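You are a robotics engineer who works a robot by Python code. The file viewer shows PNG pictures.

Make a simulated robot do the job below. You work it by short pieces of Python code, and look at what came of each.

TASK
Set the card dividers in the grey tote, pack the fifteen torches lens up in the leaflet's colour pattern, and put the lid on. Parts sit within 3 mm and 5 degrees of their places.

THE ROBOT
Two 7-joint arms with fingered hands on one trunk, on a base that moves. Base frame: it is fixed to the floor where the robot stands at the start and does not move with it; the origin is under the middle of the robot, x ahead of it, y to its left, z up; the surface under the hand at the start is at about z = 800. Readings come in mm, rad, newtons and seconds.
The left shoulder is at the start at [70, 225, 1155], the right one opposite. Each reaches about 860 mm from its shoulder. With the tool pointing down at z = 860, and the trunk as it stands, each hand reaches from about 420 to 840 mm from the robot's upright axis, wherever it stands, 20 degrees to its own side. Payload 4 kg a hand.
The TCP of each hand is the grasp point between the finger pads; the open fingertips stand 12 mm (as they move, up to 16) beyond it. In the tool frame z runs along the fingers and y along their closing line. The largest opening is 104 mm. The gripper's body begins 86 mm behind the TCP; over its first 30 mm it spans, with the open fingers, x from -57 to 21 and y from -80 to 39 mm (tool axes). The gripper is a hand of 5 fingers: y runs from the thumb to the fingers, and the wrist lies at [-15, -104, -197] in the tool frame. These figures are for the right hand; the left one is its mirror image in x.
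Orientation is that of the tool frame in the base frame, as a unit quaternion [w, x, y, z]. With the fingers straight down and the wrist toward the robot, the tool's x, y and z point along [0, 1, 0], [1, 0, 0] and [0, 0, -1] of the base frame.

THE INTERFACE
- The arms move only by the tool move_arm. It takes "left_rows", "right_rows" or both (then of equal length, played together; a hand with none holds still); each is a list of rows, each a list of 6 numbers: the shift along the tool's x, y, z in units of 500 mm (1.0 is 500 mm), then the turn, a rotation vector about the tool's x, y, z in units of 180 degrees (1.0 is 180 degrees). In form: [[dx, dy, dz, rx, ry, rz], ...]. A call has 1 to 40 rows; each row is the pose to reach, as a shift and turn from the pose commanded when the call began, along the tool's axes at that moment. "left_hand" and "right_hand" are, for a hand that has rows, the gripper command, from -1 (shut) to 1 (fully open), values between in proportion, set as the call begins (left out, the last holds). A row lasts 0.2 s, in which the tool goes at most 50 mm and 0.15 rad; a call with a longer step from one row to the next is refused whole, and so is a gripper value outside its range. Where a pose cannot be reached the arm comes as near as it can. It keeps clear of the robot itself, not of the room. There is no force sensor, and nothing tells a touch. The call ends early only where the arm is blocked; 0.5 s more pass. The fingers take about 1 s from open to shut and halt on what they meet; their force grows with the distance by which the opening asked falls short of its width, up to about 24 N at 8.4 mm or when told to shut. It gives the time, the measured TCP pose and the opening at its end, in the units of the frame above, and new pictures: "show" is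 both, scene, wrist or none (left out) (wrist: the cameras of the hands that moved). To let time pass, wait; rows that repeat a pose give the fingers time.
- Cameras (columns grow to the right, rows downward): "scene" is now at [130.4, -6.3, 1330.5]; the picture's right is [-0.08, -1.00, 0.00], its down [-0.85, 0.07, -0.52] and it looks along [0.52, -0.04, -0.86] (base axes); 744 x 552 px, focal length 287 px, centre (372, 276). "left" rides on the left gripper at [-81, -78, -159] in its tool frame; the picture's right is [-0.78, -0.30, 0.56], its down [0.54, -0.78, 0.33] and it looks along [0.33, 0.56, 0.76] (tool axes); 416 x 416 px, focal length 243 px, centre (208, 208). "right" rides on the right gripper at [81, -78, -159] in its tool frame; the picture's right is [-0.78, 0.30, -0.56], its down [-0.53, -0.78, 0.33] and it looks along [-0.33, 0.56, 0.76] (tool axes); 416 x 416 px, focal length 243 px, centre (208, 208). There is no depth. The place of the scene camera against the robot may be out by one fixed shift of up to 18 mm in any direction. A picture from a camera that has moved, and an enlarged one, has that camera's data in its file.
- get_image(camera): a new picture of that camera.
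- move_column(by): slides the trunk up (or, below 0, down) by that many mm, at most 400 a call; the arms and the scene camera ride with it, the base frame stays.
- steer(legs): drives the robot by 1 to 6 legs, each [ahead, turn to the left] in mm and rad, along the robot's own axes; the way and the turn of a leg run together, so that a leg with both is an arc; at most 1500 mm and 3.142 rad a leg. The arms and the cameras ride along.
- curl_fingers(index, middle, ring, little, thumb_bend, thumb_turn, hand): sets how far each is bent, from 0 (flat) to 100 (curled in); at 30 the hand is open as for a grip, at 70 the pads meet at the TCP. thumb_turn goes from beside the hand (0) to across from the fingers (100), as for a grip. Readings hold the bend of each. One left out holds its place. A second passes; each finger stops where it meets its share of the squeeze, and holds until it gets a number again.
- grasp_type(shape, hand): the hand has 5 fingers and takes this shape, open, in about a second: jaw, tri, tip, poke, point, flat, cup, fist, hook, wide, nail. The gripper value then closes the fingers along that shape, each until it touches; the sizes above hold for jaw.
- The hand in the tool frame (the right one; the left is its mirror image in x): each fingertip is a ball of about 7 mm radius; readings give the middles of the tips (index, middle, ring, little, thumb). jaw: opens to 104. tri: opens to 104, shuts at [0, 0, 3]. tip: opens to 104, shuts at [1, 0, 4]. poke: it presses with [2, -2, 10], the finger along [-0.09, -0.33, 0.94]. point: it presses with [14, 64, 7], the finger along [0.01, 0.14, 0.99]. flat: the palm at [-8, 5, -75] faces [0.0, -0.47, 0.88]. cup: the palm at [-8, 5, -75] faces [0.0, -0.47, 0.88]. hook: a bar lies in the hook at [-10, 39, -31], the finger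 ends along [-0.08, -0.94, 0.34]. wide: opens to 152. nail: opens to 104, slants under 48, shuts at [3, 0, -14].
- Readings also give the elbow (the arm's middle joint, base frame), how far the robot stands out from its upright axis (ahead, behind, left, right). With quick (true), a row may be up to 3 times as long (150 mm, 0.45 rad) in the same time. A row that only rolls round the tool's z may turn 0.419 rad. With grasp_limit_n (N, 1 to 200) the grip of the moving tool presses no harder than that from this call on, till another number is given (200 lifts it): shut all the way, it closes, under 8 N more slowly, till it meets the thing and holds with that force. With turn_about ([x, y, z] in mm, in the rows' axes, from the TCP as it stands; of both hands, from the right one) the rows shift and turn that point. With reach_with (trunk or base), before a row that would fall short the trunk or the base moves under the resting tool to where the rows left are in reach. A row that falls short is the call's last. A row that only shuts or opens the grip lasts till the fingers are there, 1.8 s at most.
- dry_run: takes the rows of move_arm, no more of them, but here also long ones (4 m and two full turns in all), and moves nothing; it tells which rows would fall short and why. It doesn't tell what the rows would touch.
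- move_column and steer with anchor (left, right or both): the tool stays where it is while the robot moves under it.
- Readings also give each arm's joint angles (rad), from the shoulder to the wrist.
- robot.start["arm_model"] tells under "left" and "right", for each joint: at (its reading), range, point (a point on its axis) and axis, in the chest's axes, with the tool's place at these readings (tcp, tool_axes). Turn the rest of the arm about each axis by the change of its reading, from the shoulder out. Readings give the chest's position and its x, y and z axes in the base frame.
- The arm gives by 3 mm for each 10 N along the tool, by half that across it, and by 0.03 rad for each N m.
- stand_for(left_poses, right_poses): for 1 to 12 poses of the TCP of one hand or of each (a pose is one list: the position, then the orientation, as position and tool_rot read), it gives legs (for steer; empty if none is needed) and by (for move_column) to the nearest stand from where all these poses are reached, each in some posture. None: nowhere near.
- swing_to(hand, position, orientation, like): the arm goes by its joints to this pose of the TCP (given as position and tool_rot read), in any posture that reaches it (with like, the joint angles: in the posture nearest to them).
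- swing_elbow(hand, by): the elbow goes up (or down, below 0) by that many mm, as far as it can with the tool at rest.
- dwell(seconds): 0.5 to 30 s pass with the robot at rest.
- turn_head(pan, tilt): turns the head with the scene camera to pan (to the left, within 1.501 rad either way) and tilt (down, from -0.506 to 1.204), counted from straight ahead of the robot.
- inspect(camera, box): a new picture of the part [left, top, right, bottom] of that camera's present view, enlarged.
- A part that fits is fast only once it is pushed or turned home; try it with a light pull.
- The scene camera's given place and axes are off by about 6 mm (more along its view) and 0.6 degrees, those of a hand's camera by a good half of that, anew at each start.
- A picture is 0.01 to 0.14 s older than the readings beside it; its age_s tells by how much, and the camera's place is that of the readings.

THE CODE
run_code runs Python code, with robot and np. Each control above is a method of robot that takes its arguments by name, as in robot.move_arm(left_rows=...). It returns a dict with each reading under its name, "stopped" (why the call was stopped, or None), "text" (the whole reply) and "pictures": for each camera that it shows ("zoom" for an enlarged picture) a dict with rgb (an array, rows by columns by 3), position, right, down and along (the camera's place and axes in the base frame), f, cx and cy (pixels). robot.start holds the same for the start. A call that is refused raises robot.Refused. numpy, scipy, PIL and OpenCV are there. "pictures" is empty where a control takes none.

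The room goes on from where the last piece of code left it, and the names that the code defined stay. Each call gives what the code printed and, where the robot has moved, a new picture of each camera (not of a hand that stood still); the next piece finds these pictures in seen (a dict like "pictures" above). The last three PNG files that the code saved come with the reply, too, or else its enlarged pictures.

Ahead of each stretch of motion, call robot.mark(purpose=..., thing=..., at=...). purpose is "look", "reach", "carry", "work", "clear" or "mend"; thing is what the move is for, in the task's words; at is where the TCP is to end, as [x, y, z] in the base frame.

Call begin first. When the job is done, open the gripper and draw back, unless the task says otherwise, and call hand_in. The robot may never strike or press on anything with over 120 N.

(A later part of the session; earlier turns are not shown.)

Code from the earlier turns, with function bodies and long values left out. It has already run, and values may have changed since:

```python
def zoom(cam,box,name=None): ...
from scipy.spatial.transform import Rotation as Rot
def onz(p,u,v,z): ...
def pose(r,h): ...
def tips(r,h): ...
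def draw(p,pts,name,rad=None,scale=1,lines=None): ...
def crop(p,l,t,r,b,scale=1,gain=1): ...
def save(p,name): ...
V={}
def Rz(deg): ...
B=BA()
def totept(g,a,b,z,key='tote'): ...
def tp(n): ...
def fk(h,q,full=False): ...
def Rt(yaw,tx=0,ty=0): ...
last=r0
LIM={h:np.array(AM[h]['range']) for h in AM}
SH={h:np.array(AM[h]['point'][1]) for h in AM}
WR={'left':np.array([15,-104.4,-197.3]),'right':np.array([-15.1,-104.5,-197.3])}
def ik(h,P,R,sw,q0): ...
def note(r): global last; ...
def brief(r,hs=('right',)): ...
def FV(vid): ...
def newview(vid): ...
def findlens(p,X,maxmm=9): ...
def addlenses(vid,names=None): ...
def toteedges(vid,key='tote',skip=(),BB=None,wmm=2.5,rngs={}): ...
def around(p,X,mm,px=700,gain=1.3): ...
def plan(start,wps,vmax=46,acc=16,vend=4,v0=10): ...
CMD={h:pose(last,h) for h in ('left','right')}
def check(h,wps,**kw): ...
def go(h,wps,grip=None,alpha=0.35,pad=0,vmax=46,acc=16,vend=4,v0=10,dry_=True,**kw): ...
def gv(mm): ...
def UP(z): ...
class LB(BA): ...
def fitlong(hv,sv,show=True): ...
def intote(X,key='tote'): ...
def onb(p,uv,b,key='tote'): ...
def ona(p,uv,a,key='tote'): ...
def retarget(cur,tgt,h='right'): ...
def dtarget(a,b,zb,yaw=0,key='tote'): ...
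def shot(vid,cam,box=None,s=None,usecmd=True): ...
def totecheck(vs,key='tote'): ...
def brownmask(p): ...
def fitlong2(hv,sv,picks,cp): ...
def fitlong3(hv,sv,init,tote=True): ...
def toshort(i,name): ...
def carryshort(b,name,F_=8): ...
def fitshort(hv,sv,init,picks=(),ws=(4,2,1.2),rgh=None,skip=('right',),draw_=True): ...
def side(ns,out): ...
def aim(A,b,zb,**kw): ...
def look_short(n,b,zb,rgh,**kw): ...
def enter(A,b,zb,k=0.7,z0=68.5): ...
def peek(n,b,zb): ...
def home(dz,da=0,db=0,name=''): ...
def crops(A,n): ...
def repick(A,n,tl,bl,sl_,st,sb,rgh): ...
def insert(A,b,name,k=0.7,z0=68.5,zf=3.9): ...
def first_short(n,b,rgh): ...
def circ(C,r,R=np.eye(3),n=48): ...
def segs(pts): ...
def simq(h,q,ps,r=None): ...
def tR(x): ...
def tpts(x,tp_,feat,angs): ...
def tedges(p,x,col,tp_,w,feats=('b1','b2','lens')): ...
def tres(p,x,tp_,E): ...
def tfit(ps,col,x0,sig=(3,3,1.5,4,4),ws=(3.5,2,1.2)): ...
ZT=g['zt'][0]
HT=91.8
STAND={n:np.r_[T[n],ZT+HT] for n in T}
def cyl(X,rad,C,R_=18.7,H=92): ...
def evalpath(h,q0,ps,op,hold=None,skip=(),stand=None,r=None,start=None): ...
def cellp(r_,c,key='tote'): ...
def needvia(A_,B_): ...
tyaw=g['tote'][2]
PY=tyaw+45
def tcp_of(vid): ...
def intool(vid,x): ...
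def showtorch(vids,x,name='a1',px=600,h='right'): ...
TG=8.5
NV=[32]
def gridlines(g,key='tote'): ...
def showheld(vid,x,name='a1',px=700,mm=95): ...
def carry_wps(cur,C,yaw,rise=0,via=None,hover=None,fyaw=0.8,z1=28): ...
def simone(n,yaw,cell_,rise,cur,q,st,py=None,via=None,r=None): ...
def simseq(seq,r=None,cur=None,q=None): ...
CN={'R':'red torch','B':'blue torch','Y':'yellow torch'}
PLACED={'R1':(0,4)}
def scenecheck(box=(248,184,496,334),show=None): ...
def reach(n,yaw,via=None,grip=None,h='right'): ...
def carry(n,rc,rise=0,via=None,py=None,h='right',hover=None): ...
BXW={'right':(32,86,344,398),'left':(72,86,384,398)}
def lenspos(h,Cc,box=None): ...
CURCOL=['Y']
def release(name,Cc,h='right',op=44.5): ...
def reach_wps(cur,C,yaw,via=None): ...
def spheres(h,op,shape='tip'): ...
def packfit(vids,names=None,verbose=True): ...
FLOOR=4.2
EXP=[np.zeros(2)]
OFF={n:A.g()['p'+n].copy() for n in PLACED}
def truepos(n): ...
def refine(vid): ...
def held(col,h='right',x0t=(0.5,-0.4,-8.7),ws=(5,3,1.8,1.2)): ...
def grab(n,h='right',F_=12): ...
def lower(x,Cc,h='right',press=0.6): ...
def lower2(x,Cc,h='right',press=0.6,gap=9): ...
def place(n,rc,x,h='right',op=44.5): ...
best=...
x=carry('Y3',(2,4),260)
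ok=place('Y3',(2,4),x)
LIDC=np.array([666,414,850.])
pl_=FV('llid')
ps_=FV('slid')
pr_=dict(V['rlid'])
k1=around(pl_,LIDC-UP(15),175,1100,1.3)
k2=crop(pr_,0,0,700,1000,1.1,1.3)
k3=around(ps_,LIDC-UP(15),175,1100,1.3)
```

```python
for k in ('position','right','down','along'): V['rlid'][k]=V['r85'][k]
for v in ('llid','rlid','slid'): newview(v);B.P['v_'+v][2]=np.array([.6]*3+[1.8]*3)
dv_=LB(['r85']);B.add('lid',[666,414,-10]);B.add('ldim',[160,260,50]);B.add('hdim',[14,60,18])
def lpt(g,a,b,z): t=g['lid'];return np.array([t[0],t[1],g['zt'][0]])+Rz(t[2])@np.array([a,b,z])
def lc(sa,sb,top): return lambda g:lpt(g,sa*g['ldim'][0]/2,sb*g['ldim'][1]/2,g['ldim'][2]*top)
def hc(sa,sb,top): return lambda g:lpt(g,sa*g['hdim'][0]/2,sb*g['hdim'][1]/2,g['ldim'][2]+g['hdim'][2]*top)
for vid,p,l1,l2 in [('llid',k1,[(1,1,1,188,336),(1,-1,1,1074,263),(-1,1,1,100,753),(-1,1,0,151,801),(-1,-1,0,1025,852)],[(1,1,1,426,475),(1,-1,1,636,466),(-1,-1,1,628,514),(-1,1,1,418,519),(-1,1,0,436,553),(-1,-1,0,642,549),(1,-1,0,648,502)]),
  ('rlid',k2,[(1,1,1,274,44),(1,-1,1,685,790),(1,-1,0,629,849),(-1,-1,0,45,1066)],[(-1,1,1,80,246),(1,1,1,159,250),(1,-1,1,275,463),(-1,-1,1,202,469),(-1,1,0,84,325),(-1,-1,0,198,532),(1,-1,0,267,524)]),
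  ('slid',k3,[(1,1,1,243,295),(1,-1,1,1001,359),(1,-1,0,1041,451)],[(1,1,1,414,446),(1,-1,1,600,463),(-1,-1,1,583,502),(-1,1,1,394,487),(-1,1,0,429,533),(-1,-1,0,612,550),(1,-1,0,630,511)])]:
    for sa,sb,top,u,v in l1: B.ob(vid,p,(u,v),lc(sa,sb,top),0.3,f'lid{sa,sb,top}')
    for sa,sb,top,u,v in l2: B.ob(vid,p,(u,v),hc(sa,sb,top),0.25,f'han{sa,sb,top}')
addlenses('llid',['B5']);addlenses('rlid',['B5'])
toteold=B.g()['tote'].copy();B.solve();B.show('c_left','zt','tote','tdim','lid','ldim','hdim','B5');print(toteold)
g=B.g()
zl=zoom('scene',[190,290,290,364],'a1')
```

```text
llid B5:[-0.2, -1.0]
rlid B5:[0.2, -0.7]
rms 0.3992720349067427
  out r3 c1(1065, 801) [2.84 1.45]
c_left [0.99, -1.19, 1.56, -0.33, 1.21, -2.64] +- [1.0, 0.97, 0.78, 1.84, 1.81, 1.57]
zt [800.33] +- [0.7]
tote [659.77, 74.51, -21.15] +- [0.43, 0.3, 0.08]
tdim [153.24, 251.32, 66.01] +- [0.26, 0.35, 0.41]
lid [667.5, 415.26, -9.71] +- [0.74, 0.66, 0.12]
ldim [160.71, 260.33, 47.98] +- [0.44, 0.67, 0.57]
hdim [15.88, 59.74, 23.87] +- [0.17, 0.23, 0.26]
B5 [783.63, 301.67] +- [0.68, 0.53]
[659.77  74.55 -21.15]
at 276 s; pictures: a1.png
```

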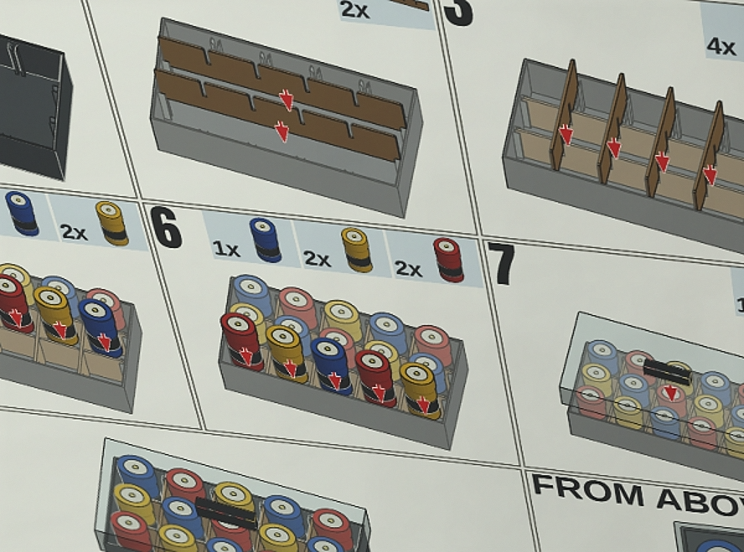

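```python
def fake(th,h_,x=0,y=0): return {'chest position':[x,y,1154.7+h_],'chest axes':Rz(th).T.tolist()}
HANDLE=lpt(g,0,0,48+24);lyaw=g['lid'][2]
def lidreach(cur,tx=0,ty=0):
    P,R=cur;Rg=Rt(lyaw,tx,ty);G=HANDLE-UP(9)
    return [(np.r_[P[:2],975],R,25),(np.r_[G[:2],965],Rg,40),(G+UP(22),Rg),(G,Rg,0,12)]
def lidcarry(cur,tx=0,ty=0,zend=18):
    P,R=cur;G=totept(g,0,0,50.5+72-9);Rg=Rt(tyaw,tx,ty)
    return [(P+UP(10),R,0,10),(np.r_[P[:2],985],R,30),(np.r_[G[:2],985],Rg,14),(G+UP(zend),Rg)]
print('wrist with tilt',Rt(0,10)@WR['left'],Rt(0,-10)@WR['left'],Rt(0,0,15)@WR['left'])
for th,h_ in [(-25,230),(-30,260),(-35,290),(-45,290)]:
  for sw0 in (60,100):
    f=fake(th,h_);q=np.array(last['left_joint angles']);P,R=fk('left',q);q=ik('left',P,R,np.radians(sw0),q);cur=(np.array(f['chest position'])+Rz(th)@P,Rz(th)@R)
    print((th,h_,sw0),cur[0]);st=dict(STAND);G=st['B5']-UP(TG)
    for nm,fn,op,hold in [('B5',lambda c:[(G+UP(120),Rt(-10),70),(G,Rt(-10))],50,None),('c22',lambda c:carry_wps(c,cellp(2,2),tyaw-45,hover=0),36,TG),('lid',lambda c:lidreach(c,-8),34,None),('plid',lambda c:lidcarry(c,-8,0,0),16,None)]:
        ps=plan(cur,fn(cur));q,s,m=evalpath('left',q,ps,op,hold=hold,skip=['B5'],stand=st,r=f,start=cur);cur=ps[-1]
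        Pc=Rz(-th)@(cur[0]+cur[1]@WR['left']-f['chest position']);print('   ',nm,s,'L=%.0f'%np.linalg.norm(Pc-SH['left']))
```

```text
wrist with tilt [-68.55  15.   212.43] [-137.07   15.    176.17] [-104.4   -36.58  194.46]
(-25, 230, 60) [ 555.14  -49.75 1325.56]
    B5 n=17 leaf=192 arm=70 wall=-7 torch=122(Y4) j6:0.15 sw=75 L=628
    c22 n=15 leaf=65 arm=46 wall=-3 torch=8(R4) held=6 j4:0.59 sw=84 L=522
    lid n=15 leaf=31 arm=-13 wall=129 torch=8(R4) j5:0.76 sw=103 L=583
    plid n=15 leaf=31 arm=-6 wall=91 torch=4(R2) j5:0.77 sw=101 L=483
(-25, 230, 100) [ 555.14  -49.75 1325.56]
    B5 n=17 leaf=192 arm=100 wall=-7 torch=122(Y4) j3:0.44 sw=117 L=628
    c22 n=15 leaf=65 arm=87 wall=-3 torch=8(R4) held=6 j3:0.50 sw=115 L=522
    lid n=15 leaf=31 arm=-7 wall=129 torch=8(R4) j5:-0.11 sw=117 L=583
    plid n=15 leaf=31 arm=-0 wall=91 torch=4(R2) j3:-0.63 sw=149 L=483
(-30, 260, 60) [ 548.69  -97.94 1355.56]
    B5 n=18 leaf=192 arm=89 wall=-7 torch=122(Y4) j6:0.15 sw=80 L=635
    c22 n=15 leaf=65 arm=64 wall=-3 torch=8(R4) held=6 j4:0.50 sw=92 L=529
    lid n=15 leaf=31 arm=-8 wall=129 torch=8(R4) j5:0.12 sw=106 L=599
    plid n=15 leaf=31 arm=-2 wall=91 torch=4(R2) j1:-0.54 sw=143 L=490
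(-30, 260, 100) [ 548.69  -97.94 1355.56]
    B5 n=18 leaf=192 arm=107 wall=-7 torch=122(Y4) j3:0.35 sw=117 L=635
    c22 n=15 leaf=65 arm=93 wall=-3 torch=8(R4) held=6 j3:0.47 sw=117 L=529
    lid n=15 leaf=31 arm=2 wall=129 torch=8(R4) j5:-1.43 sw=130 L=599
    plid n=15 leaf=31 arm=7 wall=91 torch=4(R2) j5:-3.15 sw=167 L=490
(-35, 290, 60) [ 538.07 -145.39 1385.56]
    B5 n=20 leaf=192 arm=94 wall=-7 torch=122(Y4) j6:0.15 sw=89 L=645
    c22 n=15 leaf=65 arm=77 wall=-3 torch=8(R4) held=6 j4:0.29 sw=98 L=540
    lid n=15 leaf=31 arm=-6 wall=129 torch=8(R4) j5:0.18 sw=96 L=617
    plid n=15 leaf=31 arm=-1 wall=91 torch=4(R2) j5:-0.51 sw=87 L=500
(-35, 290, 100) [ 538.07 -145.39 1385.56]
    B5 n=20 leaf=192 arm=109 wall=-7 torch=122(Y4) j3:0.24 sw=118 L=645
    c22 n=15 leaf=65 arm=96 wall=-3 torch=8(R4) held=6 j4:0.29 sw=117 L=540
    lid n=15 leaf=31 arm=2 wall=129 torch=8(R4) j5:-0.87 sw=125 L=617
    plid n=15 leaf=31 arm=8 wall=91 torch=4(R2) j5:-0.93 sw=69 L=500
(-45, 290, 60) [ 504.64 -236.61 1385.56]
    B5 n=21 leaf=192 arm=118 wall=-7 torch=122(Y4) j6:0.14 sw=116 L=639
    c22 n=15 leaf=65 arm=100 wall=-3 torch=8(R4) held=6 j5:-0.60 sw=122 L=528
    lid n=15 leaf=31 arm=13 wall=129 torch=8(R4) j5:-1.96 sw=161 L=623
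    plid n=15 leaf=31 arm=18 wall=91 torch=4(R2) j5:-3.40 sw=104 L=485
(-45, 290, 100) [ 504.64 -236.61 1385.56]
    B5 n=21 leaf=192 arm=129 wall=-7 torch=122(Y4) j5:-0.83 sw=161 L=639
    c22 n=15 leaf=65 arm=111 wall=-3 torch=8(R4) held=6 j5:-0.89 sw=140 L=528
    lid n=15 leaf=31 arm=22 wall=129 torch=8(R4) j5:-2.38 sw=-141 L=623
    plid n=15 leaf=31 arm=26 wall=91 torch=4(R2) j5:-3.23 sw=139 L=485
at 276 s; pictures: none, as the robot has not moved
```

```python
def lidreach(cur):
    P,R=cur;Rg=Rt(lyaw+90);G=HANDLE-UP(9)
    return [(np.r_[P[:2],950],R,22),(np.r_[G[:2],935],Rg,35),(G+UP(22),Rg),(G,Rg,0,12)]
def lidcarry(cur,zend=18):
    P,R=cur;G=totept(g,0,0,50.5+72-9);Rg=Rt(tyaw+90)
    return [(P+UP(10),R,0,10),(np.r_[P[:2],985],R,30),(np.r_[G[:2],985],Rg,14),(G+UP(zend),Rg)]
for th,h_ in [(-25,200),(-30,200),(-30,240),(-38,240)]:
  for cy in (45,-45):
    f=fake(th,h_);q=np.array(last['left_joint angles']);P,R=fk('left',q);cur=(np.array(f['chest position'])+Rz(th)@P,Rz(th)@R)
    print((th,h_,cy),cur[0]);st=dict(STAND);G=st['B5']-UP(TG)
    for nm,fn,op,hold in [('B5',lambda c:[(G+UP(120),Rt(42),70),(G,Rt(42))],50,None),('c22',lambda c:carry_wps(c,cellp(2,2),tyaw+cy,hover=0),36,TG),('lid',lambda c:lidreach(c),74,None),('plid',lambda c:lidcarry(c,0),60,None)]:
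        ps=plan(cur,fn(cur));q,s,m=evalpath('left',q,ps,op,hold=hold,skip=['B5'],stand=st if nm in('B5','c22') else {},r=f,start=cur);cur=ps[-1]
        Pc=Rz(-th)@(cur[0]+cur[1]@WR['left']-f['chest position']);print('   ',nm,s,'L=%.0f'%np.linalg.norm(Pc-SH['left']),np.round(q,1))
```

```text
(-25, 200, 45) [ 555.14  -49.75 1295.56]
    B5 n=17 leaf=219 arm=63 wall=12 torch=96(Y4) j6:0.14 sw=77 L=607 [ 0.8  0.8 -0.9  0.8  0.5 -1.   1.3]
    c22 n=14 leaf=70 arm=20 wall=14 torch=8(R2) held=6 j6:0.41 sw=76 L=458 [ 0.6  0.9 -1.1  1.7  0.3 -1.4  1.7]
    lid n=14 leaf=71 arm=31 wall=77 torch=-4(B2) j6:0.48 sw=89 L=578 [ 0.5  1.  -0.8  1.   0.6 -1.3  2. ]
    plid n=15 leaf=145 arm=41 wall=45 torch=6(Y5) j6:0.04 sw=64 L=546 [ 0.8  0.5 -1.   1.2  0.4 -1.8  2.1]
(-25, 200, -45) [ 555.14  -49.75 1295.56]
    B5 n=17 leaf=219 arm=63 wall=12 torch=96(Y4) j6:0.14 sw=77 L=607 [ 0.8  0.8 -0.9  0.8  0.5 -1.   1.3]
    c22 n=22 leaf=65 arm=48 wall=14 torch=8(R4) held=9 j6:0.79 sw=90 L=505 [ 0.6  1.1 -1.   1.5  1.6 -0.6 -0.6]
    lid n=25 leaf=65 arm=33 wall=77 torch=-4(Y5) j6:0.58 sw=87 L=578 [ 0.5  1.  -0.8  1.   0.6 -1.3  1.9]
    plid n=15 leaf=145 arm=35 wall=45 torch=6(Y5) j6:0.02 sw=61 L=546 [ 0.8  0.5 -1.   1.2  0.4 -1.8  2.1]
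(-30, 200, 45) [ 548.69  -97.94 1295.56]
    B5 n=18 leaf=219 arm=72 wall=12 torch=96(Y4) j6:0.14 sw=85 L=596 [ 0.7  1.  -0.9  0.9  0.6 -1.   1.4]
    c22 n=14 leaf=70 arm=32 wall=14 torch=8(R2) held=6 j6:0.44 sw=82 L=444 [ 0.5  1.  -1.1  1.7  0.3 -1.4  1.8]
    lid n=14 leaf=71 arm=43 wall=77 torch=-4(B2) j6:0.52 sw=101 L=569 [ 0.4  1.2 -0.9  1.1  0.7 -1.2  2. ]
    plid n=15 leaf=145 arm=49 wall=45 torch=6(Y5) j6:0.04 sw=69 L=529 [ 0.8  0.7 -1.   1.3  0.5 -1.8  2.2]
(-30, 200, -45) [ 548.69  -97.94 1295.56]
    B5 n=18 leaf=219 arm=72 wall=12 torch=96(Y4) j6:0.14 sw=85 L=596 [ 0.7  1.  -0.9  0.9  0.6 -1.   1.4]
    c22 n=22 leaf=65 arm=61 wall=14 torch=8(R4) held=9 j4:0.77 sw=98 L=494 [ 0.5  1.2 -1.   1.5  1.6 -0.5 -0.6]
    lid n=25 leaf=65 arm=51 wall=77 torch=-4(Y5) j6:0.69 sw=101 L=569 [ 0.4  1.2 -0.9  1.1  0.7 -1.2  2. ]
    plid n=15 leaf=145 arm=47 wall=45 torch=6(Y5) j6:0.03 sw=68 L=529 [ 0.7  0.7 -1.   1.3  0.5 -1.8  2.2]
(-30, 240, 45) [ 548.69  -97.94 1335.56]
    B5 n=18 leaf=219 arm=89 wall=12 torch=96(Y4) j6:0.14 sw=84 L=616 [ 0.7  0.9 -0.9  0.7  0.6 -0.9  1.4]
    c22 n=14 leaf=70 arm=38 wall=14 torch=8(R2) held=6 j6:0.51 sw=82 L=469 [ 0.5  0.9 -1.1  1.6  0.2 -1.3  1.8]
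    lid n=14 leaf=71 arm=49 wall=77 torch=-4(B2) j6:0.59 sw=99 L=591 [ 0.4  1.1 -0.9  0.9  0.7 -1.2  2. ]
    plid n=15 leaf=145 arm=65 wall=45 torch=6(Y5) j6:0.12 sw=68 L=549 [ 0.7  0.6 -1.   1.2  0.4 -1.7  2.2]
(-30, 240, -45) [ 548.69  -97.94 1335.56]
    B5 n=18 leaf=219 arm=89 wall=12 torch=96(Y4) j6:0.14 sw=84 L=616 [ 0.7  0.9 -0.9  0.7  0.6 -0.9  1.4]
    c22 n=22 leaf=65 arm=69 wall=14 torch=8(R4) held=9 j4:0.72 sw=99 L=517 [ 0.5  1.1 -1.1  1.4  1.7 -0.4 -0.8]
    lid n=25 leaf=65 arm=52 wall=77 torch=-4(Y5) j6:0.71 sw=93 L=591 [ 0.3  1.  -0.7  0.9  0.6 -1.2  2. ]
    plid n=15 leaf=145 arm=59 wall=45 torch=6(Y5) j6:0.10 sw=63 L=549 [ 0.7  0.6 -0.9  1.2  0.4 -1.7  2.2]
(-38, 240, 45) [ 529.72 -173.35 1335.56]
    B5 n=19 leaf=219 arm=112 wall=12 torch=96(Y4) j6:0.14 sw=102 L=602 [ 0.5  1.1 -1.   0.8  0.7 -0.8  1.5]
    c22 n=14 leaf=70 arm=56 wall=14 torch=8(R2) held=6 j4:0.54 sw=96 L=450 [ 0.4  1.1 -1.1  1.7  0.3 -1.3  2. ]
    lid n=14 leaf=71 arm=66 wall=77 torch=-4(B2) j4:0.65 sw=122 L=582 [ 0.3  1.2 -1.1  1.   0.9 -1.   2.2]
    plid n=15 leaf=145 arm=93 wall=45 torch=6(Y5) j6:0.17 sw=79 L=525 [ 0.6  0.9 -1.   1.3  0.6 -1.7  2.3]
(-38, 240, -45) [ 529.72 -173.35 1335.56]
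    B5 n=19 leaf=219 arm=112 wall=12 torch=96(Y4) j6:0.14 sw=102 L=602 [ 0.5  1.1 -1.   0.8  0.7 -0.8  1.5]
    c22 n=22 leaf=65 arm=87 wall=14 torch=8(R4) held=9 j4:0.77 sw=112 L=503 [ 0.3  1.3 -1.   1.5  2.  -0.3 -0.9]
    lid n=25 leaf=65 arm=83 wall=77 torch=-4(Y5) j4:0.76 sw=120 L=582 [ 0.2  1.2 -1.   1.   0.9 -1.   2.1]
    plid n=15 leaf=145 arm=90 wall=45 torch=6(Y5) j6:0.15 sw=77 L=525 [ 0.6  0.8 -1.   1.3  0.5 -1.7  2.3]
at 276 s; pictures: none, as the robot has not moved
```

```python
P,R=CMD['right'];park=np.array([500,-130,1000.])
robot.mark(purpose='clear',thing='yellow torch',at=[float(x) for x in park])
r=go('right',[(np.r_[P[:2],960],R,30),(park,Rt(24))])
OFF.update(scenecheck(show='a1'))
robot.mark(purpose='reach',thing='blue torch',at=[float(x) for x in STAND['B5']-UP(TG)])
r=note(robot.move_column(by=40))
r=note(robot.steer(legs=[[0,float(np.radians(-38)-last['robot x, y, heading'][2])]]));print(r['stopped'])
r=note(robot.turn_head(pan=0.8,tilt=1.026))
r=note(robot.grasp_type(shape='tip',hand='left'));brief(r,('left','right'))
CMD={h:pose(last,h) for h in ('left','right')}
```

```text
t=277.6 n=7 stop=None P=[ 498.6 -128.3 1000.2] err=[-1.4  1.7  0.2] rot=[-0.19 -0.29  0.08] open=44.7 j=[ 0.4  1.6 -1.   2.3  0.3 -0.8  1.4] cz=1356 sw=110 fore=268 cam=164
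s105 edges 3 dv [ 0.13  0.02 -0.01] c04:[-0.0, 0.6] c03:[-0.6, 0.0] c02:[0.6, 0.3] c01:[0.1, 0.5] c00:[0.7, 1.2] c10:[-1.0, -0.2] c11:[1.0, 0.9] c12:[0.3, 0.4] c13:[1.9, -0.6] c14:[2.1, -0.6] c20:[0.8, -0.2] c21:[-1.4, 1.1] c23:[0.2, -0.1] c24:[0.7, 0.8]
None
t=285.2 stop=None chest=[0.5, 1.9, 1396.7] base=[-0.6, 2.0, -0.669]
 left P=[528.8, -176.2, 1336.9] q=[0.001, 0.9, 0.436, -0.001] open=101.1 tip bend=[31.0, 90.0, 92.0, 92.0, 30.0, 97.0]
  j=[1.344, 0.738, -0.81, 2.012, 1.04, -1.881, 0.946] elbow=[522.5, 145.9, 1351.4]
  tips=[[0.6, 55.4, 3.4], [9.1, -3.2, -42.7], [25.6, -6.8, -51.1], [36.8, -8.7, -56.5], [-0.1, -58.6, 1.8]]
 right P=[77.5, -509.4, 1039.4] q=[0.001, 0.917, 0.398, -0.001] open=44.7 tip bend=[53.0, 93.0, 95.0, 96.0, 52.0, 100.0]
  j=[0.38, 1.583, -1.051, 2.335, 0.347, -0.84, 1.389] elbow=[-279.5, -484.8, 1390.3]
  tips=[[-0.6, 29.1, 4.7], [-9.1, -4.4, -47.5], [-24.9, -7.6, -55.4], [-36.7, -8.6, -61.6], [0.5, -30.0, 3.4]]
at 285 s; pictures: scene, right, left, a1.png
```

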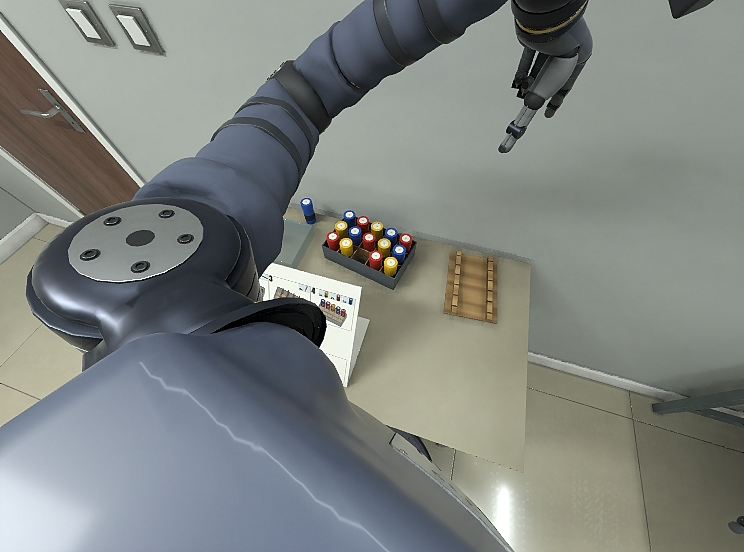

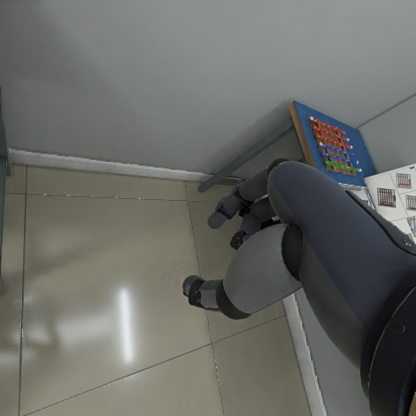

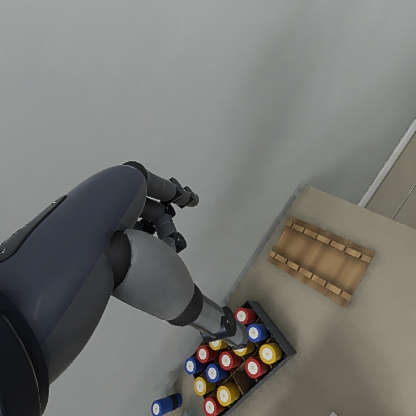

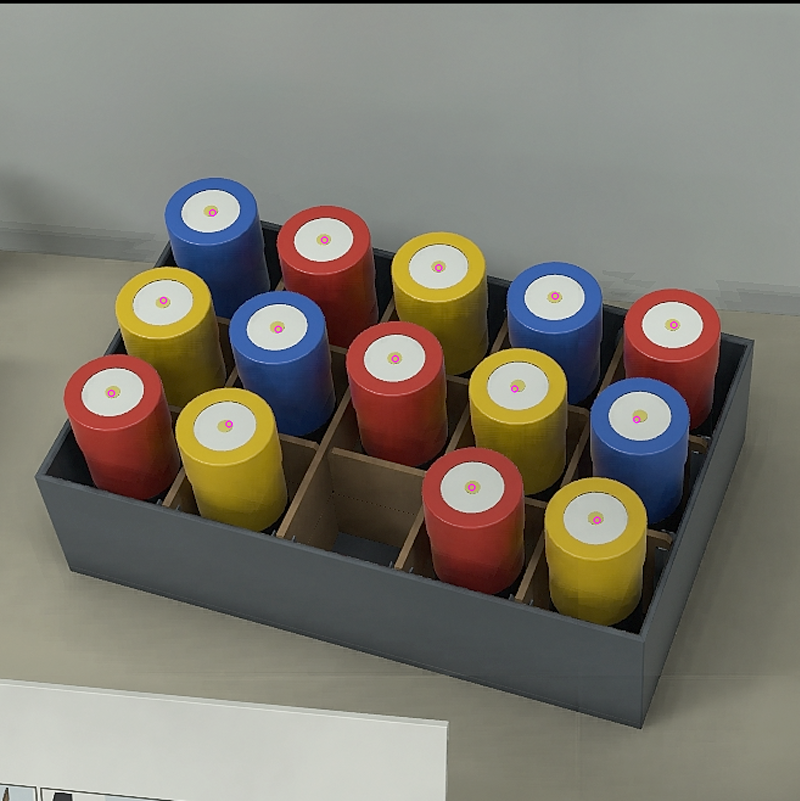

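```python
def pfn(n):
    r_,c=PLACED[n];o=OFF[n].copy();return lambda g: totept(g,(1-r_)*49.3+o[0],(2-c)*49.2+o[1],FLOOR+HT)
def addpacked(vid,maxmm=9):
    p=FV(vid);g=B.g();out=[]
    for n in OFF:
        X=pfn(n)(g);o=findlens(p,X,maxmm)
        if o: B.ob(vid,p,o,pfn(n),0.18,'pk'+n);out.append(onz(p,*o,X[2])-X)
    print(vid,len(out),np.mean(out,0) if out else None)
shot('s106','scene',[270,170,518,354]);shot('l106','left',[104,208,416,416]);NV[0]=107
for v in ('s106','l106'):
    newview(v);addpacked(v,12);addlenses(v,['B5'])
B.P['v_l106'][2]=np.array([.6]*3+[1.8]*3)
B.solve();toteedges('s106',skip=('far',),rngs={'left':(0.9,0.99)});B.solve();B.show('shift','c_scene','c_left','v_s106','v_l106','tote','zt','B5');g=B.g()
STAND['B5']=np.r_[g['B5'],ZT+HT];G=STAND['B5']-UP(TG)-Rt(42)@[0,-1.2,0]
robot.mark(purpose='reach',thing='blue torch',at=[float(x) for x in G])
w=[(G+UP(130)+[-25,0,0],Rt(42),80),(G+UP(40),Rt(42),15),(G+UP(24),Rt(42))]
ps=plan(CMD['left'],w);_,s,m=evalpath('left',last['left_joint angles'],ps,54,skip=['B5'],start=CMD['left']);print(s,check('left',w+[(G,Rt(42))]))
assert m['arm']>30 and m['wall']>8
r=go('left',w,grip=gv(54));brief(r,('left',))
shot('l107','left',[104,104,416,416]);NV[0]=108
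p=FV('l107');xx,c,e=tfit([p],'B',np.r_[STAND['B5'],0,0],sig=(4,4,1,.5,.5),ws=(5,3,1.5));print(xx[:3]-STAND['B5'],c,intool('l107',xx))
cL=around(p,STAND['B5'],75,800,1.3);draw(cL,tips(last,'left')[[0,4]],'a1',7,lines=segs(circ(STAND['B5'],11.8))[::2])
```

```text
s106 14 [-1.52  0.49  0.  ]
s106 B5:[-1.6, 0.4]
l106 11 [ 0.56 -1.67  0.  ]
l106 B5:[0.4, -1.9]
rms 0.38642906290910456
  out r3 c1(1065, 801) [2.84 1.45]
s106 near:0.0,0.0(40) left:0.0,0.0(40) right:-0.0,-0.1(40)
rms 0.38324212246982886
  out r3 c1(1065, 801) [2.84 1.45]
shift [0.47, 1.13, 0.78] +- [0.92, 0.87, 4.46]
c_scene [-5.73, -1.81, 2.81, 0.79, -10.86, -1.3] +- [1.32, 2.39, 3.87, 1.32, 1.34, 1.17]
c_left [0.94, -0.87, 1.49, -0.7, 1.25, -2.83] +- [0.89, 0.81, 0.71, 1.52, 1.6, 1.38]
v_s106 [0.01, -0.04, 0.02, 0.4, 0.28, -0.04] +- [0.35, 0.34, 0.34, 0.97, 1.2, 1.04]
v_l106 [-0.06, 0.31, 0.01, -1.19, -0.09, 0.53] +- [0.55, 0.55, 0.56, 1.25, 1.25, 1.23]
tote [659.68, 74.49, -21.13] +- [0.42, 0.3, 0.07]
zt [800.37] +- [0.58]
B5 [783.42, 301.7] +- [0.64, 0.47]
n=19 leaf=222 arm=129 wall=10 torch=100(Y4) j6:0.13 sw=104 (20, 'every row is in reach')
t=289.4 n=19 stop=None P=[785.4 302.9 905.7] err=[ 1.09  0.4  -1.91] rot=[0.04 0.36 0.2 ] open=53.3 j=[ 0.6  1.2 -1.2  0.9  0.8 -0.8  1.6] cz=1397 sw=110 fore=183 cam=356
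t=289.4 stop=None chest=[0.7, 2.1, 1396.8] base=[-0.6, 2.0, -0.669]
 left P=[785.4, 302.9, 905.7] q=[-0.003, 0.405, 0.914, -0.001] open=53.3 tip bend=[49.0, 93.0, 95.0, 96.0, 50.0, 100.0]
  j=[0.632, 1.162, -1.203, 0.909, 0.799, -0.805, 1.607] elbow=[451.7, 310.1, 1282.3]
  tips=[[0.0, 33.4, 3.7], [8.7, -2.8, -47.2], [25.1, -6.8, -55.6], [35.6, -8.1, -60.2], [0.5, -35.6, 2.8]]
[-0.47  0.04  0.88] [[59, 21, 20]] (array([ 0.28, -2.31, 13.  ]), array([-0.01,  0.  ,  1.  ]))
at 289 s; pictures: scene, left, a1.png
```

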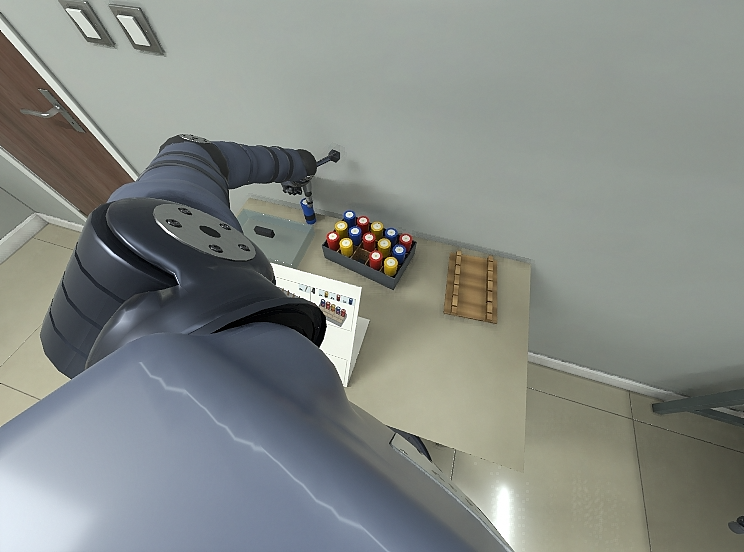

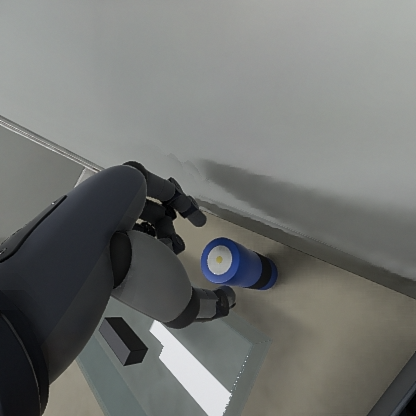

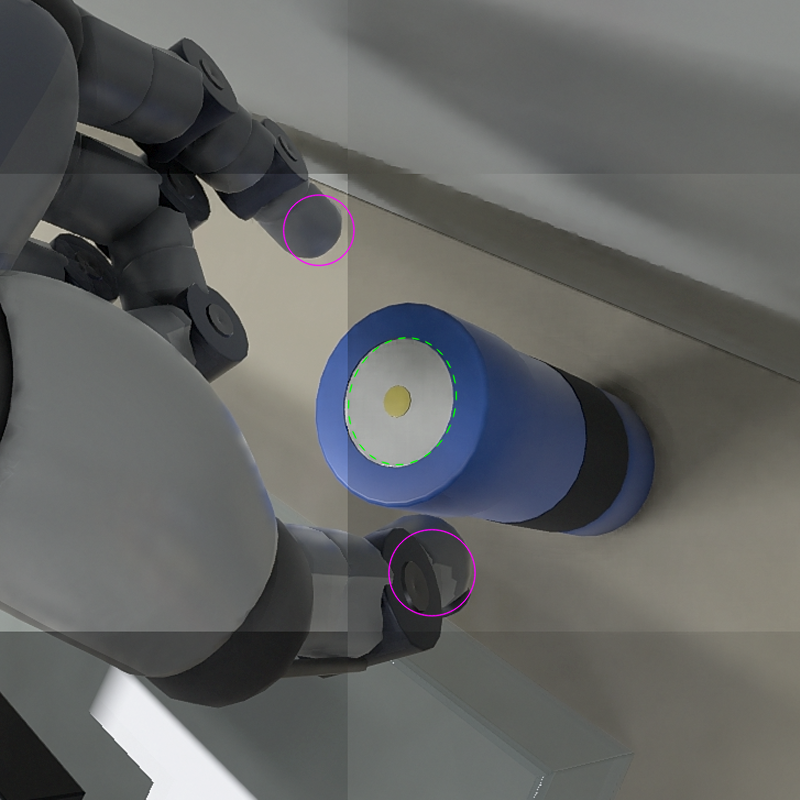

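```python
newview('l107');B.P['v_l107'][2]=np.array([.6]*3+[1.8]*3);addlenses('l107',['B5'])
Pv,Rv=tcp_of('l107')
B.ob('l107',cL,(311,227),(lambda X:lambda g:X)(Pv+Rv@last['left_fingertips'][0]),0.9,'tip0')
B.solve();B.show('c_left','v_l107')
p=B.fix(V['l107'],'left');xx,c,e=tfit([p],'B',np.r_[STAND['B5'],0,0],sig=(4,4,1,.5,.5),ws=(5,3,1.5));a,_=intool('l107',xx);print(a)
P,R=CMD['left'];d=a-np.array([0.2,-0.9,-TG])
r=go('left',[(P+R@d,R)],vmax=12,acc=9,v0=5,vend=3,alpha=0.2)
grab('B5','left');x=carry('B5',(2,2),0,h='left')
```

```text
l107 
rms 0.38385677370857946
  out r3 c1(1065, 801) [2.85 1.46]
c_left [1.4, -0.52, 1.45, -0.53, 0.82, -3.09] +- [0.76, 0.7, 0.7, 1.51, 1.55, 1.35]
v_l107 [0.24, 0.21, -0.0, -0.39, 0.45, -0.04] +- [0.54, 0.54, 0.6, 1.73, 1.73, 1.8]
[ 0.13 -2.69 13.27]
t=290.4 n=3 stop=None P=[784.3 301.6 884.4] err=[ 0.93  0.2  -0.78] rot=[0.13 0.19 0.13] open=53.3 j=[ 0.6  1.1 -1.2  0.8  0.8 -0.8  1.6] cz=1397 sw=110 fore=170 cam=356
l108 torch off [-1.08 -0.22  0.12] intool [ 0.71 -1.16 -7.51] [[29, 20, 22]] 0.12
open 31.0 [[-0.3, 23.0, 3.5], [1.1, -23.8, 3.9]]
n=13 leaf=98 arm=99 wall=13 torch=51(R4) held=10 j4:0.55 sw=100
t=295.2 n=13 stop=None P=[611.4  93.6 956.3] err=[-2.24  1.36  0.49] rot=[ 0.06  0.1  -0.03] open=30.9 j=[ 0.6  1.2 -1.2  1.9  0.4 -1.3  2. ] cz=1398 sw=100 fore=140 cam=193
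l109 ref(9 lenses,2 edges,dv=[ 0.23 -0.02  0.38 -0.24 -0.36 -2.65]) intool=[ 0.43  1.   -7.78] tilt=[-0.39  1.14] cnt=[72, 24, 21] e=0.14 top=[-50.75   0.85 163.44] foot=[-52.23  -0.38  71.66]
at 295 s; pictures: scene, left, a1.png
```

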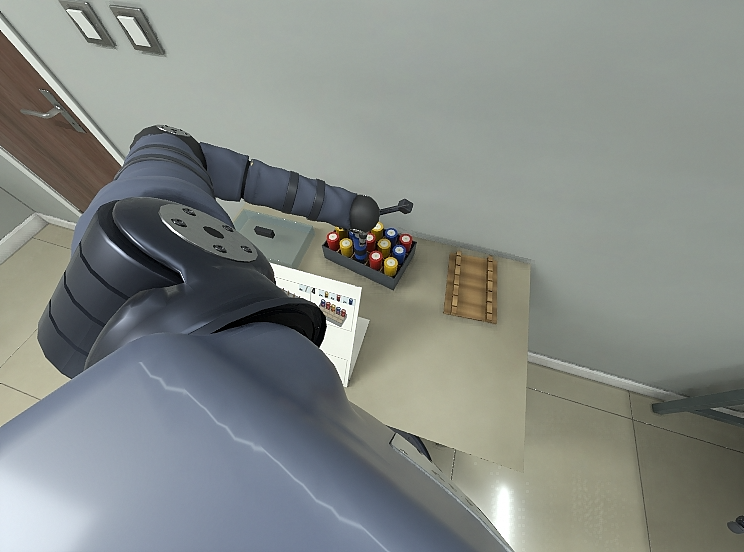

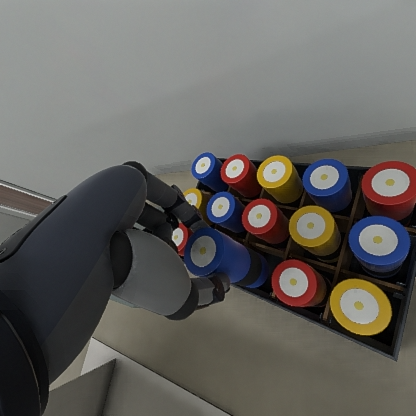

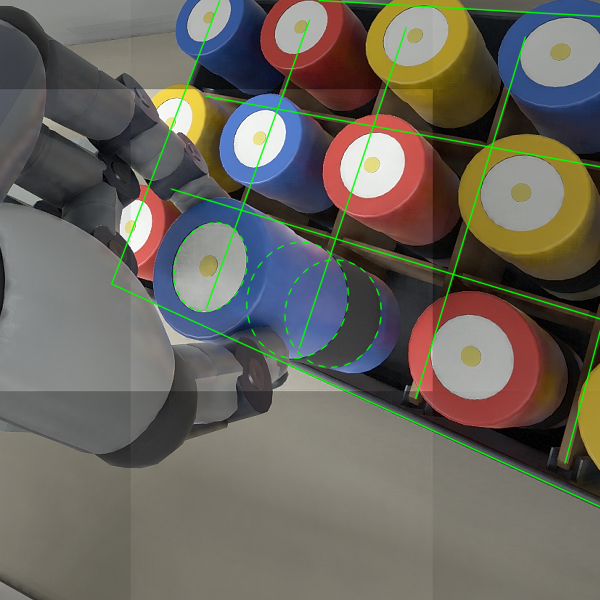

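```python
import inspect as _i
ok=place('B5',(2,2),x,'left');print(ok)
out=scenecheck(box=(270,170,518,354),show='a3')
```

```text
t=296.5 n=5 stop=None P=[613.1  94.3 898.4] err=[-1.01  2.99  0.86] rot=[ 0.14 -0.04 -0.17] open=30.9 j=[ 0.6  1.1 -1.3  1.7  0.3 -1.3  2.1] cz=1397 sw=102 fore=105 cam=185
l110 ref(9 lenses,1 edges,dv=[ 0.17  0.4   0.48  1.77 -0.35  0.59]) tilt [ 0.1 -0.1] was [0.1  0.04] [42, 6, 0] foot off [0.   2.1  9.12]
t=297.3 n=3 stop=None P=[612.3  92.2 889.7] err=[-1.06  2.85  1.89] rot=[ 0.14 -0.04 -0.17] open=30.9 j=[ 0.5  1.1 -1.3  1.7  0.3 -1.3  2.1] cz=1397 sw=101 fore=101 cam=186
l111 lens off (a,b) [-0.46 -0.46] intool [ 0.9   1.15 -7.79] [26, 0, 0]
expected [-0.09 -0.2 ]
t=299.7 n=6 stop=None P=[611.9  92.6 914.8] err=[-1.46  3.25  0.99] rot=[ 0.24 -0.1  -0.17] open=44.3 j=[ 0.6  1.2 -1.3  1.8  0.3 -1.3  2.1] cz=1397 sw=100 fore=112 cam=184
[[0.5, 29.8, 3.9], [0.2, -31.5, 3.2]]
l112 lens off (a,b) [-0.92 -1.28] intool [-0.06 -0.47 18.07] [72, 2, 0]
True
s113 edges 2 dv [0.54 0.21 0.  ] c04:[0.0, 0.6] c03:[-0.5, 0.1] c13:[1.9, -0.6] c14:[2.2, -0.6] c23:[0.2, -0.1] c24:[0.7, 0.8]
at 300 s; pictures: scene, left, a2.png, a3.png
```

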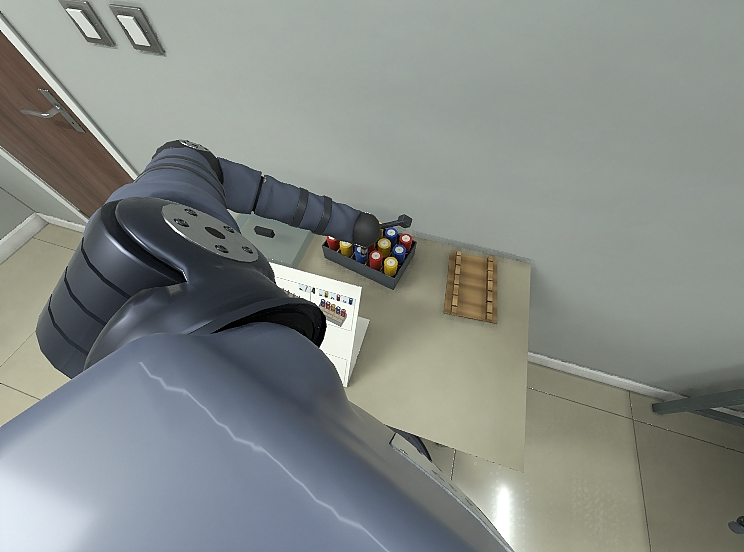

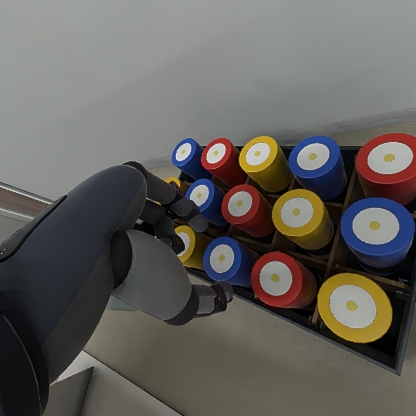

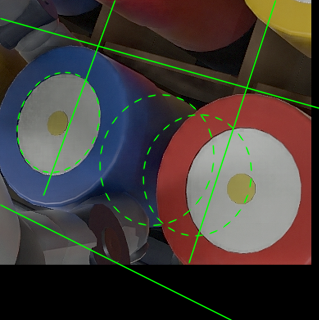

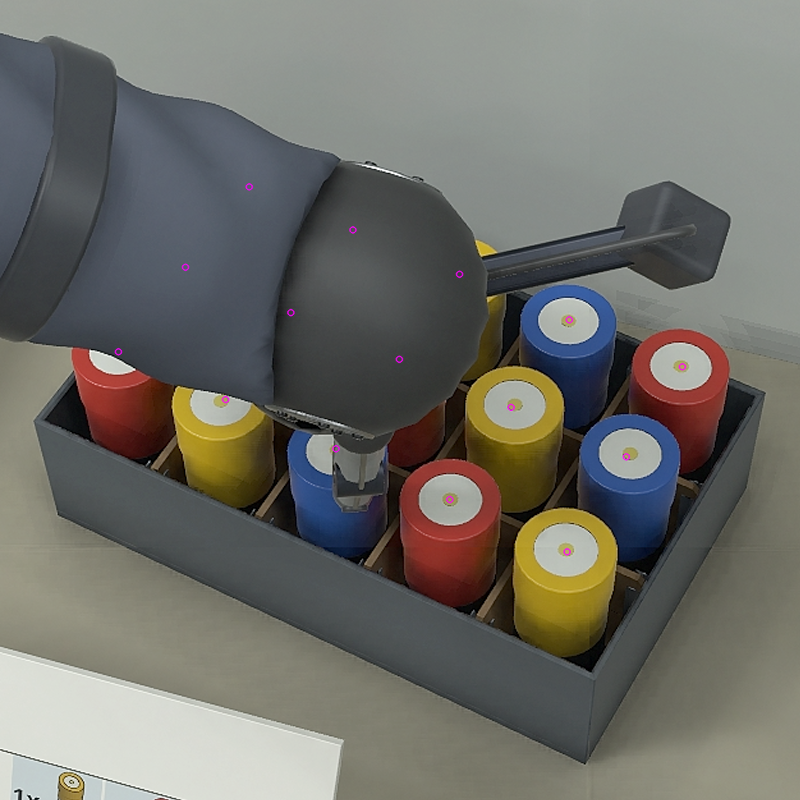

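```python
OFF['B5']=np.array([-0.9,-1.3]) if isinstance(list(OFF.values())[0],np.ndarray) else (-0.9,-1.3)
print(OFF['B5'],list(OFF.items())[:2])
g=B.g()
for k in ['lid','ldim','hdim','tote','tdim','zt']:
    print(k,g.get(k))
print([k for k in g if not k.startswith('v_')])
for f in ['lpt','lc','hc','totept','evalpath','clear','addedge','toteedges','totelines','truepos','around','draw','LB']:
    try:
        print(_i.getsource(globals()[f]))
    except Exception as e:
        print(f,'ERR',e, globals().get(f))
vid='s'+str(NV[0]);NV[0]+=1;shot(vid,'scene',[200,180,324,304]);p=FV(vid)
save(p['rgb'],'a1') if False else None
from PIL import Image
Image.fromarray(p['rgb']).save('a1.png');print(vid,p['rgb'].shape)
```

```text
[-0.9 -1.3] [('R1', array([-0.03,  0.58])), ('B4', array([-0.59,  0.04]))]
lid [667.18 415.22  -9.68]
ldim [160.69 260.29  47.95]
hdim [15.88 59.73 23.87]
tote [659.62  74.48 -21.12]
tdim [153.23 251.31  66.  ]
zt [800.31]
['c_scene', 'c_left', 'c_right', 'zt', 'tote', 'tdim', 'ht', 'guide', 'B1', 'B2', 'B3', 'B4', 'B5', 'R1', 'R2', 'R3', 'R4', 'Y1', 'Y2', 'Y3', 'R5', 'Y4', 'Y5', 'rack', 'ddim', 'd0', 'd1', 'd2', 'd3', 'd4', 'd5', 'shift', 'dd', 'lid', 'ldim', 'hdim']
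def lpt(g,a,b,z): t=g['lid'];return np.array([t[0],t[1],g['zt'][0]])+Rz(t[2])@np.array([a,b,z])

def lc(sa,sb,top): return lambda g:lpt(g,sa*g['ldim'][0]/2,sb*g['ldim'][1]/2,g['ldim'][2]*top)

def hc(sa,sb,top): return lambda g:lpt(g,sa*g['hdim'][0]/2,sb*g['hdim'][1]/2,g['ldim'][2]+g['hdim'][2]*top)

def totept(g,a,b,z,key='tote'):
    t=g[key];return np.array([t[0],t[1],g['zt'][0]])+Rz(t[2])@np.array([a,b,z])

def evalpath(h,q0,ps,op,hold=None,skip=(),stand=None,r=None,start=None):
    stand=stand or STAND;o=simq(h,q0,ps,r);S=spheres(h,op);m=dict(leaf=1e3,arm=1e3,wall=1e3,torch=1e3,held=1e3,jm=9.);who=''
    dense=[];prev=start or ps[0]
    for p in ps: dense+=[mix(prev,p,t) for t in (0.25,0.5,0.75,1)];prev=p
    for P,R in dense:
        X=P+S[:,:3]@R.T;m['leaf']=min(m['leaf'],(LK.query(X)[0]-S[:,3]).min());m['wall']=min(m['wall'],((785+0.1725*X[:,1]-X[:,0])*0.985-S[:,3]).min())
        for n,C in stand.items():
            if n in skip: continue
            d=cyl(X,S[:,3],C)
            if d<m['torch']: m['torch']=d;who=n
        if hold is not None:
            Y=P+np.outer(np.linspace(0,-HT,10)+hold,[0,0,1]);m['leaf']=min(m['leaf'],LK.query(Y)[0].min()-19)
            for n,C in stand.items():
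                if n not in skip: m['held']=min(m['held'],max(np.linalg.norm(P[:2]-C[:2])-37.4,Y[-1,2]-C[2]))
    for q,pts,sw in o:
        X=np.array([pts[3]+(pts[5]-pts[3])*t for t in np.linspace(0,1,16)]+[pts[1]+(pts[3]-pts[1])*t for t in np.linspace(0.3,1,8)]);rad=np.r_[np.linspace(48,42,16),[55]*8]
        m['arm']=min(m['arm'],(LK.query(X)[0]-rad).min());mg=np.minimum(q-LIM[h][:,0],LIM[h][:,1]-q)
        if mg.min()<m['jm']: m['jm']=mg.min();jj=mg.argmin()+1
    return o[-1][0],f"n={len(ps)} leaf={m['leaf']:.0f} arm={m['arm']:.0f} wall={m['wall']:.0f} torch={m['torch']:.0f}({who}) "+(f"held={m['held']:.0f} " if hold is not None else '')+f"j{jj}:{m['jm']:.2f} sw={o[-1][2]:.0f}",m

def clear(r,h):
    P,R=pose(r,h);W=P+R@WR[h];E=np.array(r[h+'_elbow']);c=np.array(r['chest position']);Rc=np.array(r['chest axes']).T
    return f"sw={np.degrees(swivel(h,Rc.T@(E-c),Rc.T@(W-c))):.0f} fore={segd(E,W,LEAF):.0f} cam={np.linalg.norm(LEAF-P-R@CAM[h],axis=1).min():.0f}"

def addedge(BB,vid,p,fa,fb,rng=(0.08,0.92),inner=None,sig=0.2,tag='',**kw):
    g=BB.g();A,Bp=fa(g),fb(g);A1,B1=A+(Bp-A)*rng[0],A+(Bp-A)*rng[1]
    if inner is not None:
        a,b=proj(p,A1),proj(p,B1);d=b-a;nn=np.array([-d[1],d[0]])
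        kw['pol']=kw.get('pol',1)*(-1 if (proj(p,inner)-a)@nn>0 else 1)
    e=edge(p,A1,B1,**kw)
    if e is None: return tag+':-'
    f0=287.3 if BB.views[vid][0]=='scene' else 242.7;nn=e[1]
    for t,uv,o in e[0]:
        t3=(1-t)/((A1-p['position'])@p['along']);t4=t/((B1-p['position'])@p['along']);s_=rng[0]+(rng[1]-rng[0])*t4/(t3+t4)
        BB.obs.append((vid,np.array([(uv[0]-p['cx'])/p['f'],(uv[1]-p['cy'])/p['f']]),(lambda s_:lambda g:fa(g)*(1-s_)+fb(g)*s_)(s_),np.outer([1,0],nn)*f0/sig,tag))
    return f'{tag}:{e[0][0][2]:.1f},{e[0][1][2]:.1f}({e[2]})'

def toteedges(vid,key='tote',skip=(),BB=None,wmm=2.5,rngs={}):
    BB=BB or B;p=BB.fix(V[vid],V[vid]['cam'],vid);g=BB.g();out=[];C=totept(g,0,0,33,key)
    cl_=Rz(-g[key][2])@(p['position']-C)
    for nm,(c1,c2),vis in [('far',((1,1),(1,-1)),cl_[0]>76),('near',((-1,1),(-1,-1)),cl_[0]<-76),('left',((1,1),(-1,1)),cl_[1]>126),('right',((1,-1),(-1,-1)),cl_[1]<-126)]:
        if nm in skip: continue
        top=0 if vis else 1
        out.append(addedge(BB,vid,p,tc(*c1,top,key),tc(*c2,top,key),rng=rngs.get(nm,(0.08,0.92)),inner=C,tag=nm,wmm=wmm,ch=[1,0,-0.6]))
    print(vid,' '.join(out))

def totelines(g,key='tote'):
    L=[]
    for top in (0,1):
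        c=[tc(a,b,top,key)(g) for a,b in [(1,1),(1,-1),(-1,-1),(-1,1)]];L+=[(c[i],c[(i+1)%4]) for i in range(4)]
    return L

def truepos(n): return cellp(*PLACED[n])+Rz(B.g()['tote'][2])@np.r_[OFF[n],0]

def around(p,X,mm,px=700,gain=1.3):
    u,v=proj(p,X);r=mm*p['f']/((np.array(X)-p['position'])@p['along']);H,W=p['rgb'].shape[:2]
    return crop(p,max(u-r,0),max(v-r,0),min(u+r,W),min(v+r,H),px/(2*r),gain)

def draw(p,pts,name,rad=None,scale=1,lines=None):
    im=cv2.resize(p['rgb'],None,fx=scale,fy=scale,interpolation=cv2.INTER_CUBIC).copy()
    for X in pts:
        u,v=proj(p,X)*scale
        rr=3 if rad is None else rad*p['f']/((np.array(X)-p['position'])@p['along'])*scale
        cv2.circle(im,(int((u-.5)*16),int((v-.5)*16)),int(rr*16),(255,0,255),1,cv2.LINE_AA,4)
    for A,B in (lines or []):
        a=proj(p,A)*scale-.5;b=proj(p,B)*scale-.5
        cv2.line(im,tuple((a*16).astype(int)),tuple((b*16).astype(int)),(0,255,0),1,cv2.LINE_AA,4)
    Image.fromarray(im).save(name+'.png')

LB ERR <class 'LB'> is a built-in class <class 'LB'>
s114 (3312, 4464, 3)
at 300 s; pictures: none, as the robot has not moved
```

```python
def lidlines(g,L=None):
    L=[]
    for top in (0,1):
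        for f in (lc,hc):
            c=[f(a,b,top)(g) for a,b in [(1,1),(1,-1),(-1,-1),(-1,1)]];L+=[(c[i],c[(i+1)%4]) for i in range(4)]
    return L
p=FV('s114');draw(around(p,lpt(g,0,0,40),170,800,1.2),[],'a1',lines=lidlines(g))
Image.fromarray(around(p,lpt(g,0,0,40),170,800,1.2)['rgb']).save('a2.png')
print(HANDLE,lyaw,tyaw,CMD['left'][0],pose(last,'left')[0])
q=np.array(last['left_joint angles'])
ps=plan(CMD['left'],lidreach(CMD['left']));q1,s,m=evalpath('left',q,ps,74,start=CMD['left']);print(s,q1)
```

```text
[667.5  415.26 872.33] -9.710075786504156 -21.147120153142755 [612.92  90.32 914.11] [611.9  92.6 914.8]
n=13 leaf=74 arm=80 wall=77 torch=14(B2) j4:0.64 sw=128 [ 0.42  1.26 -1.27  0.98  0.99 -0.96  2.2 ]
at 300 s; pictures: a1.png, a2.png
```

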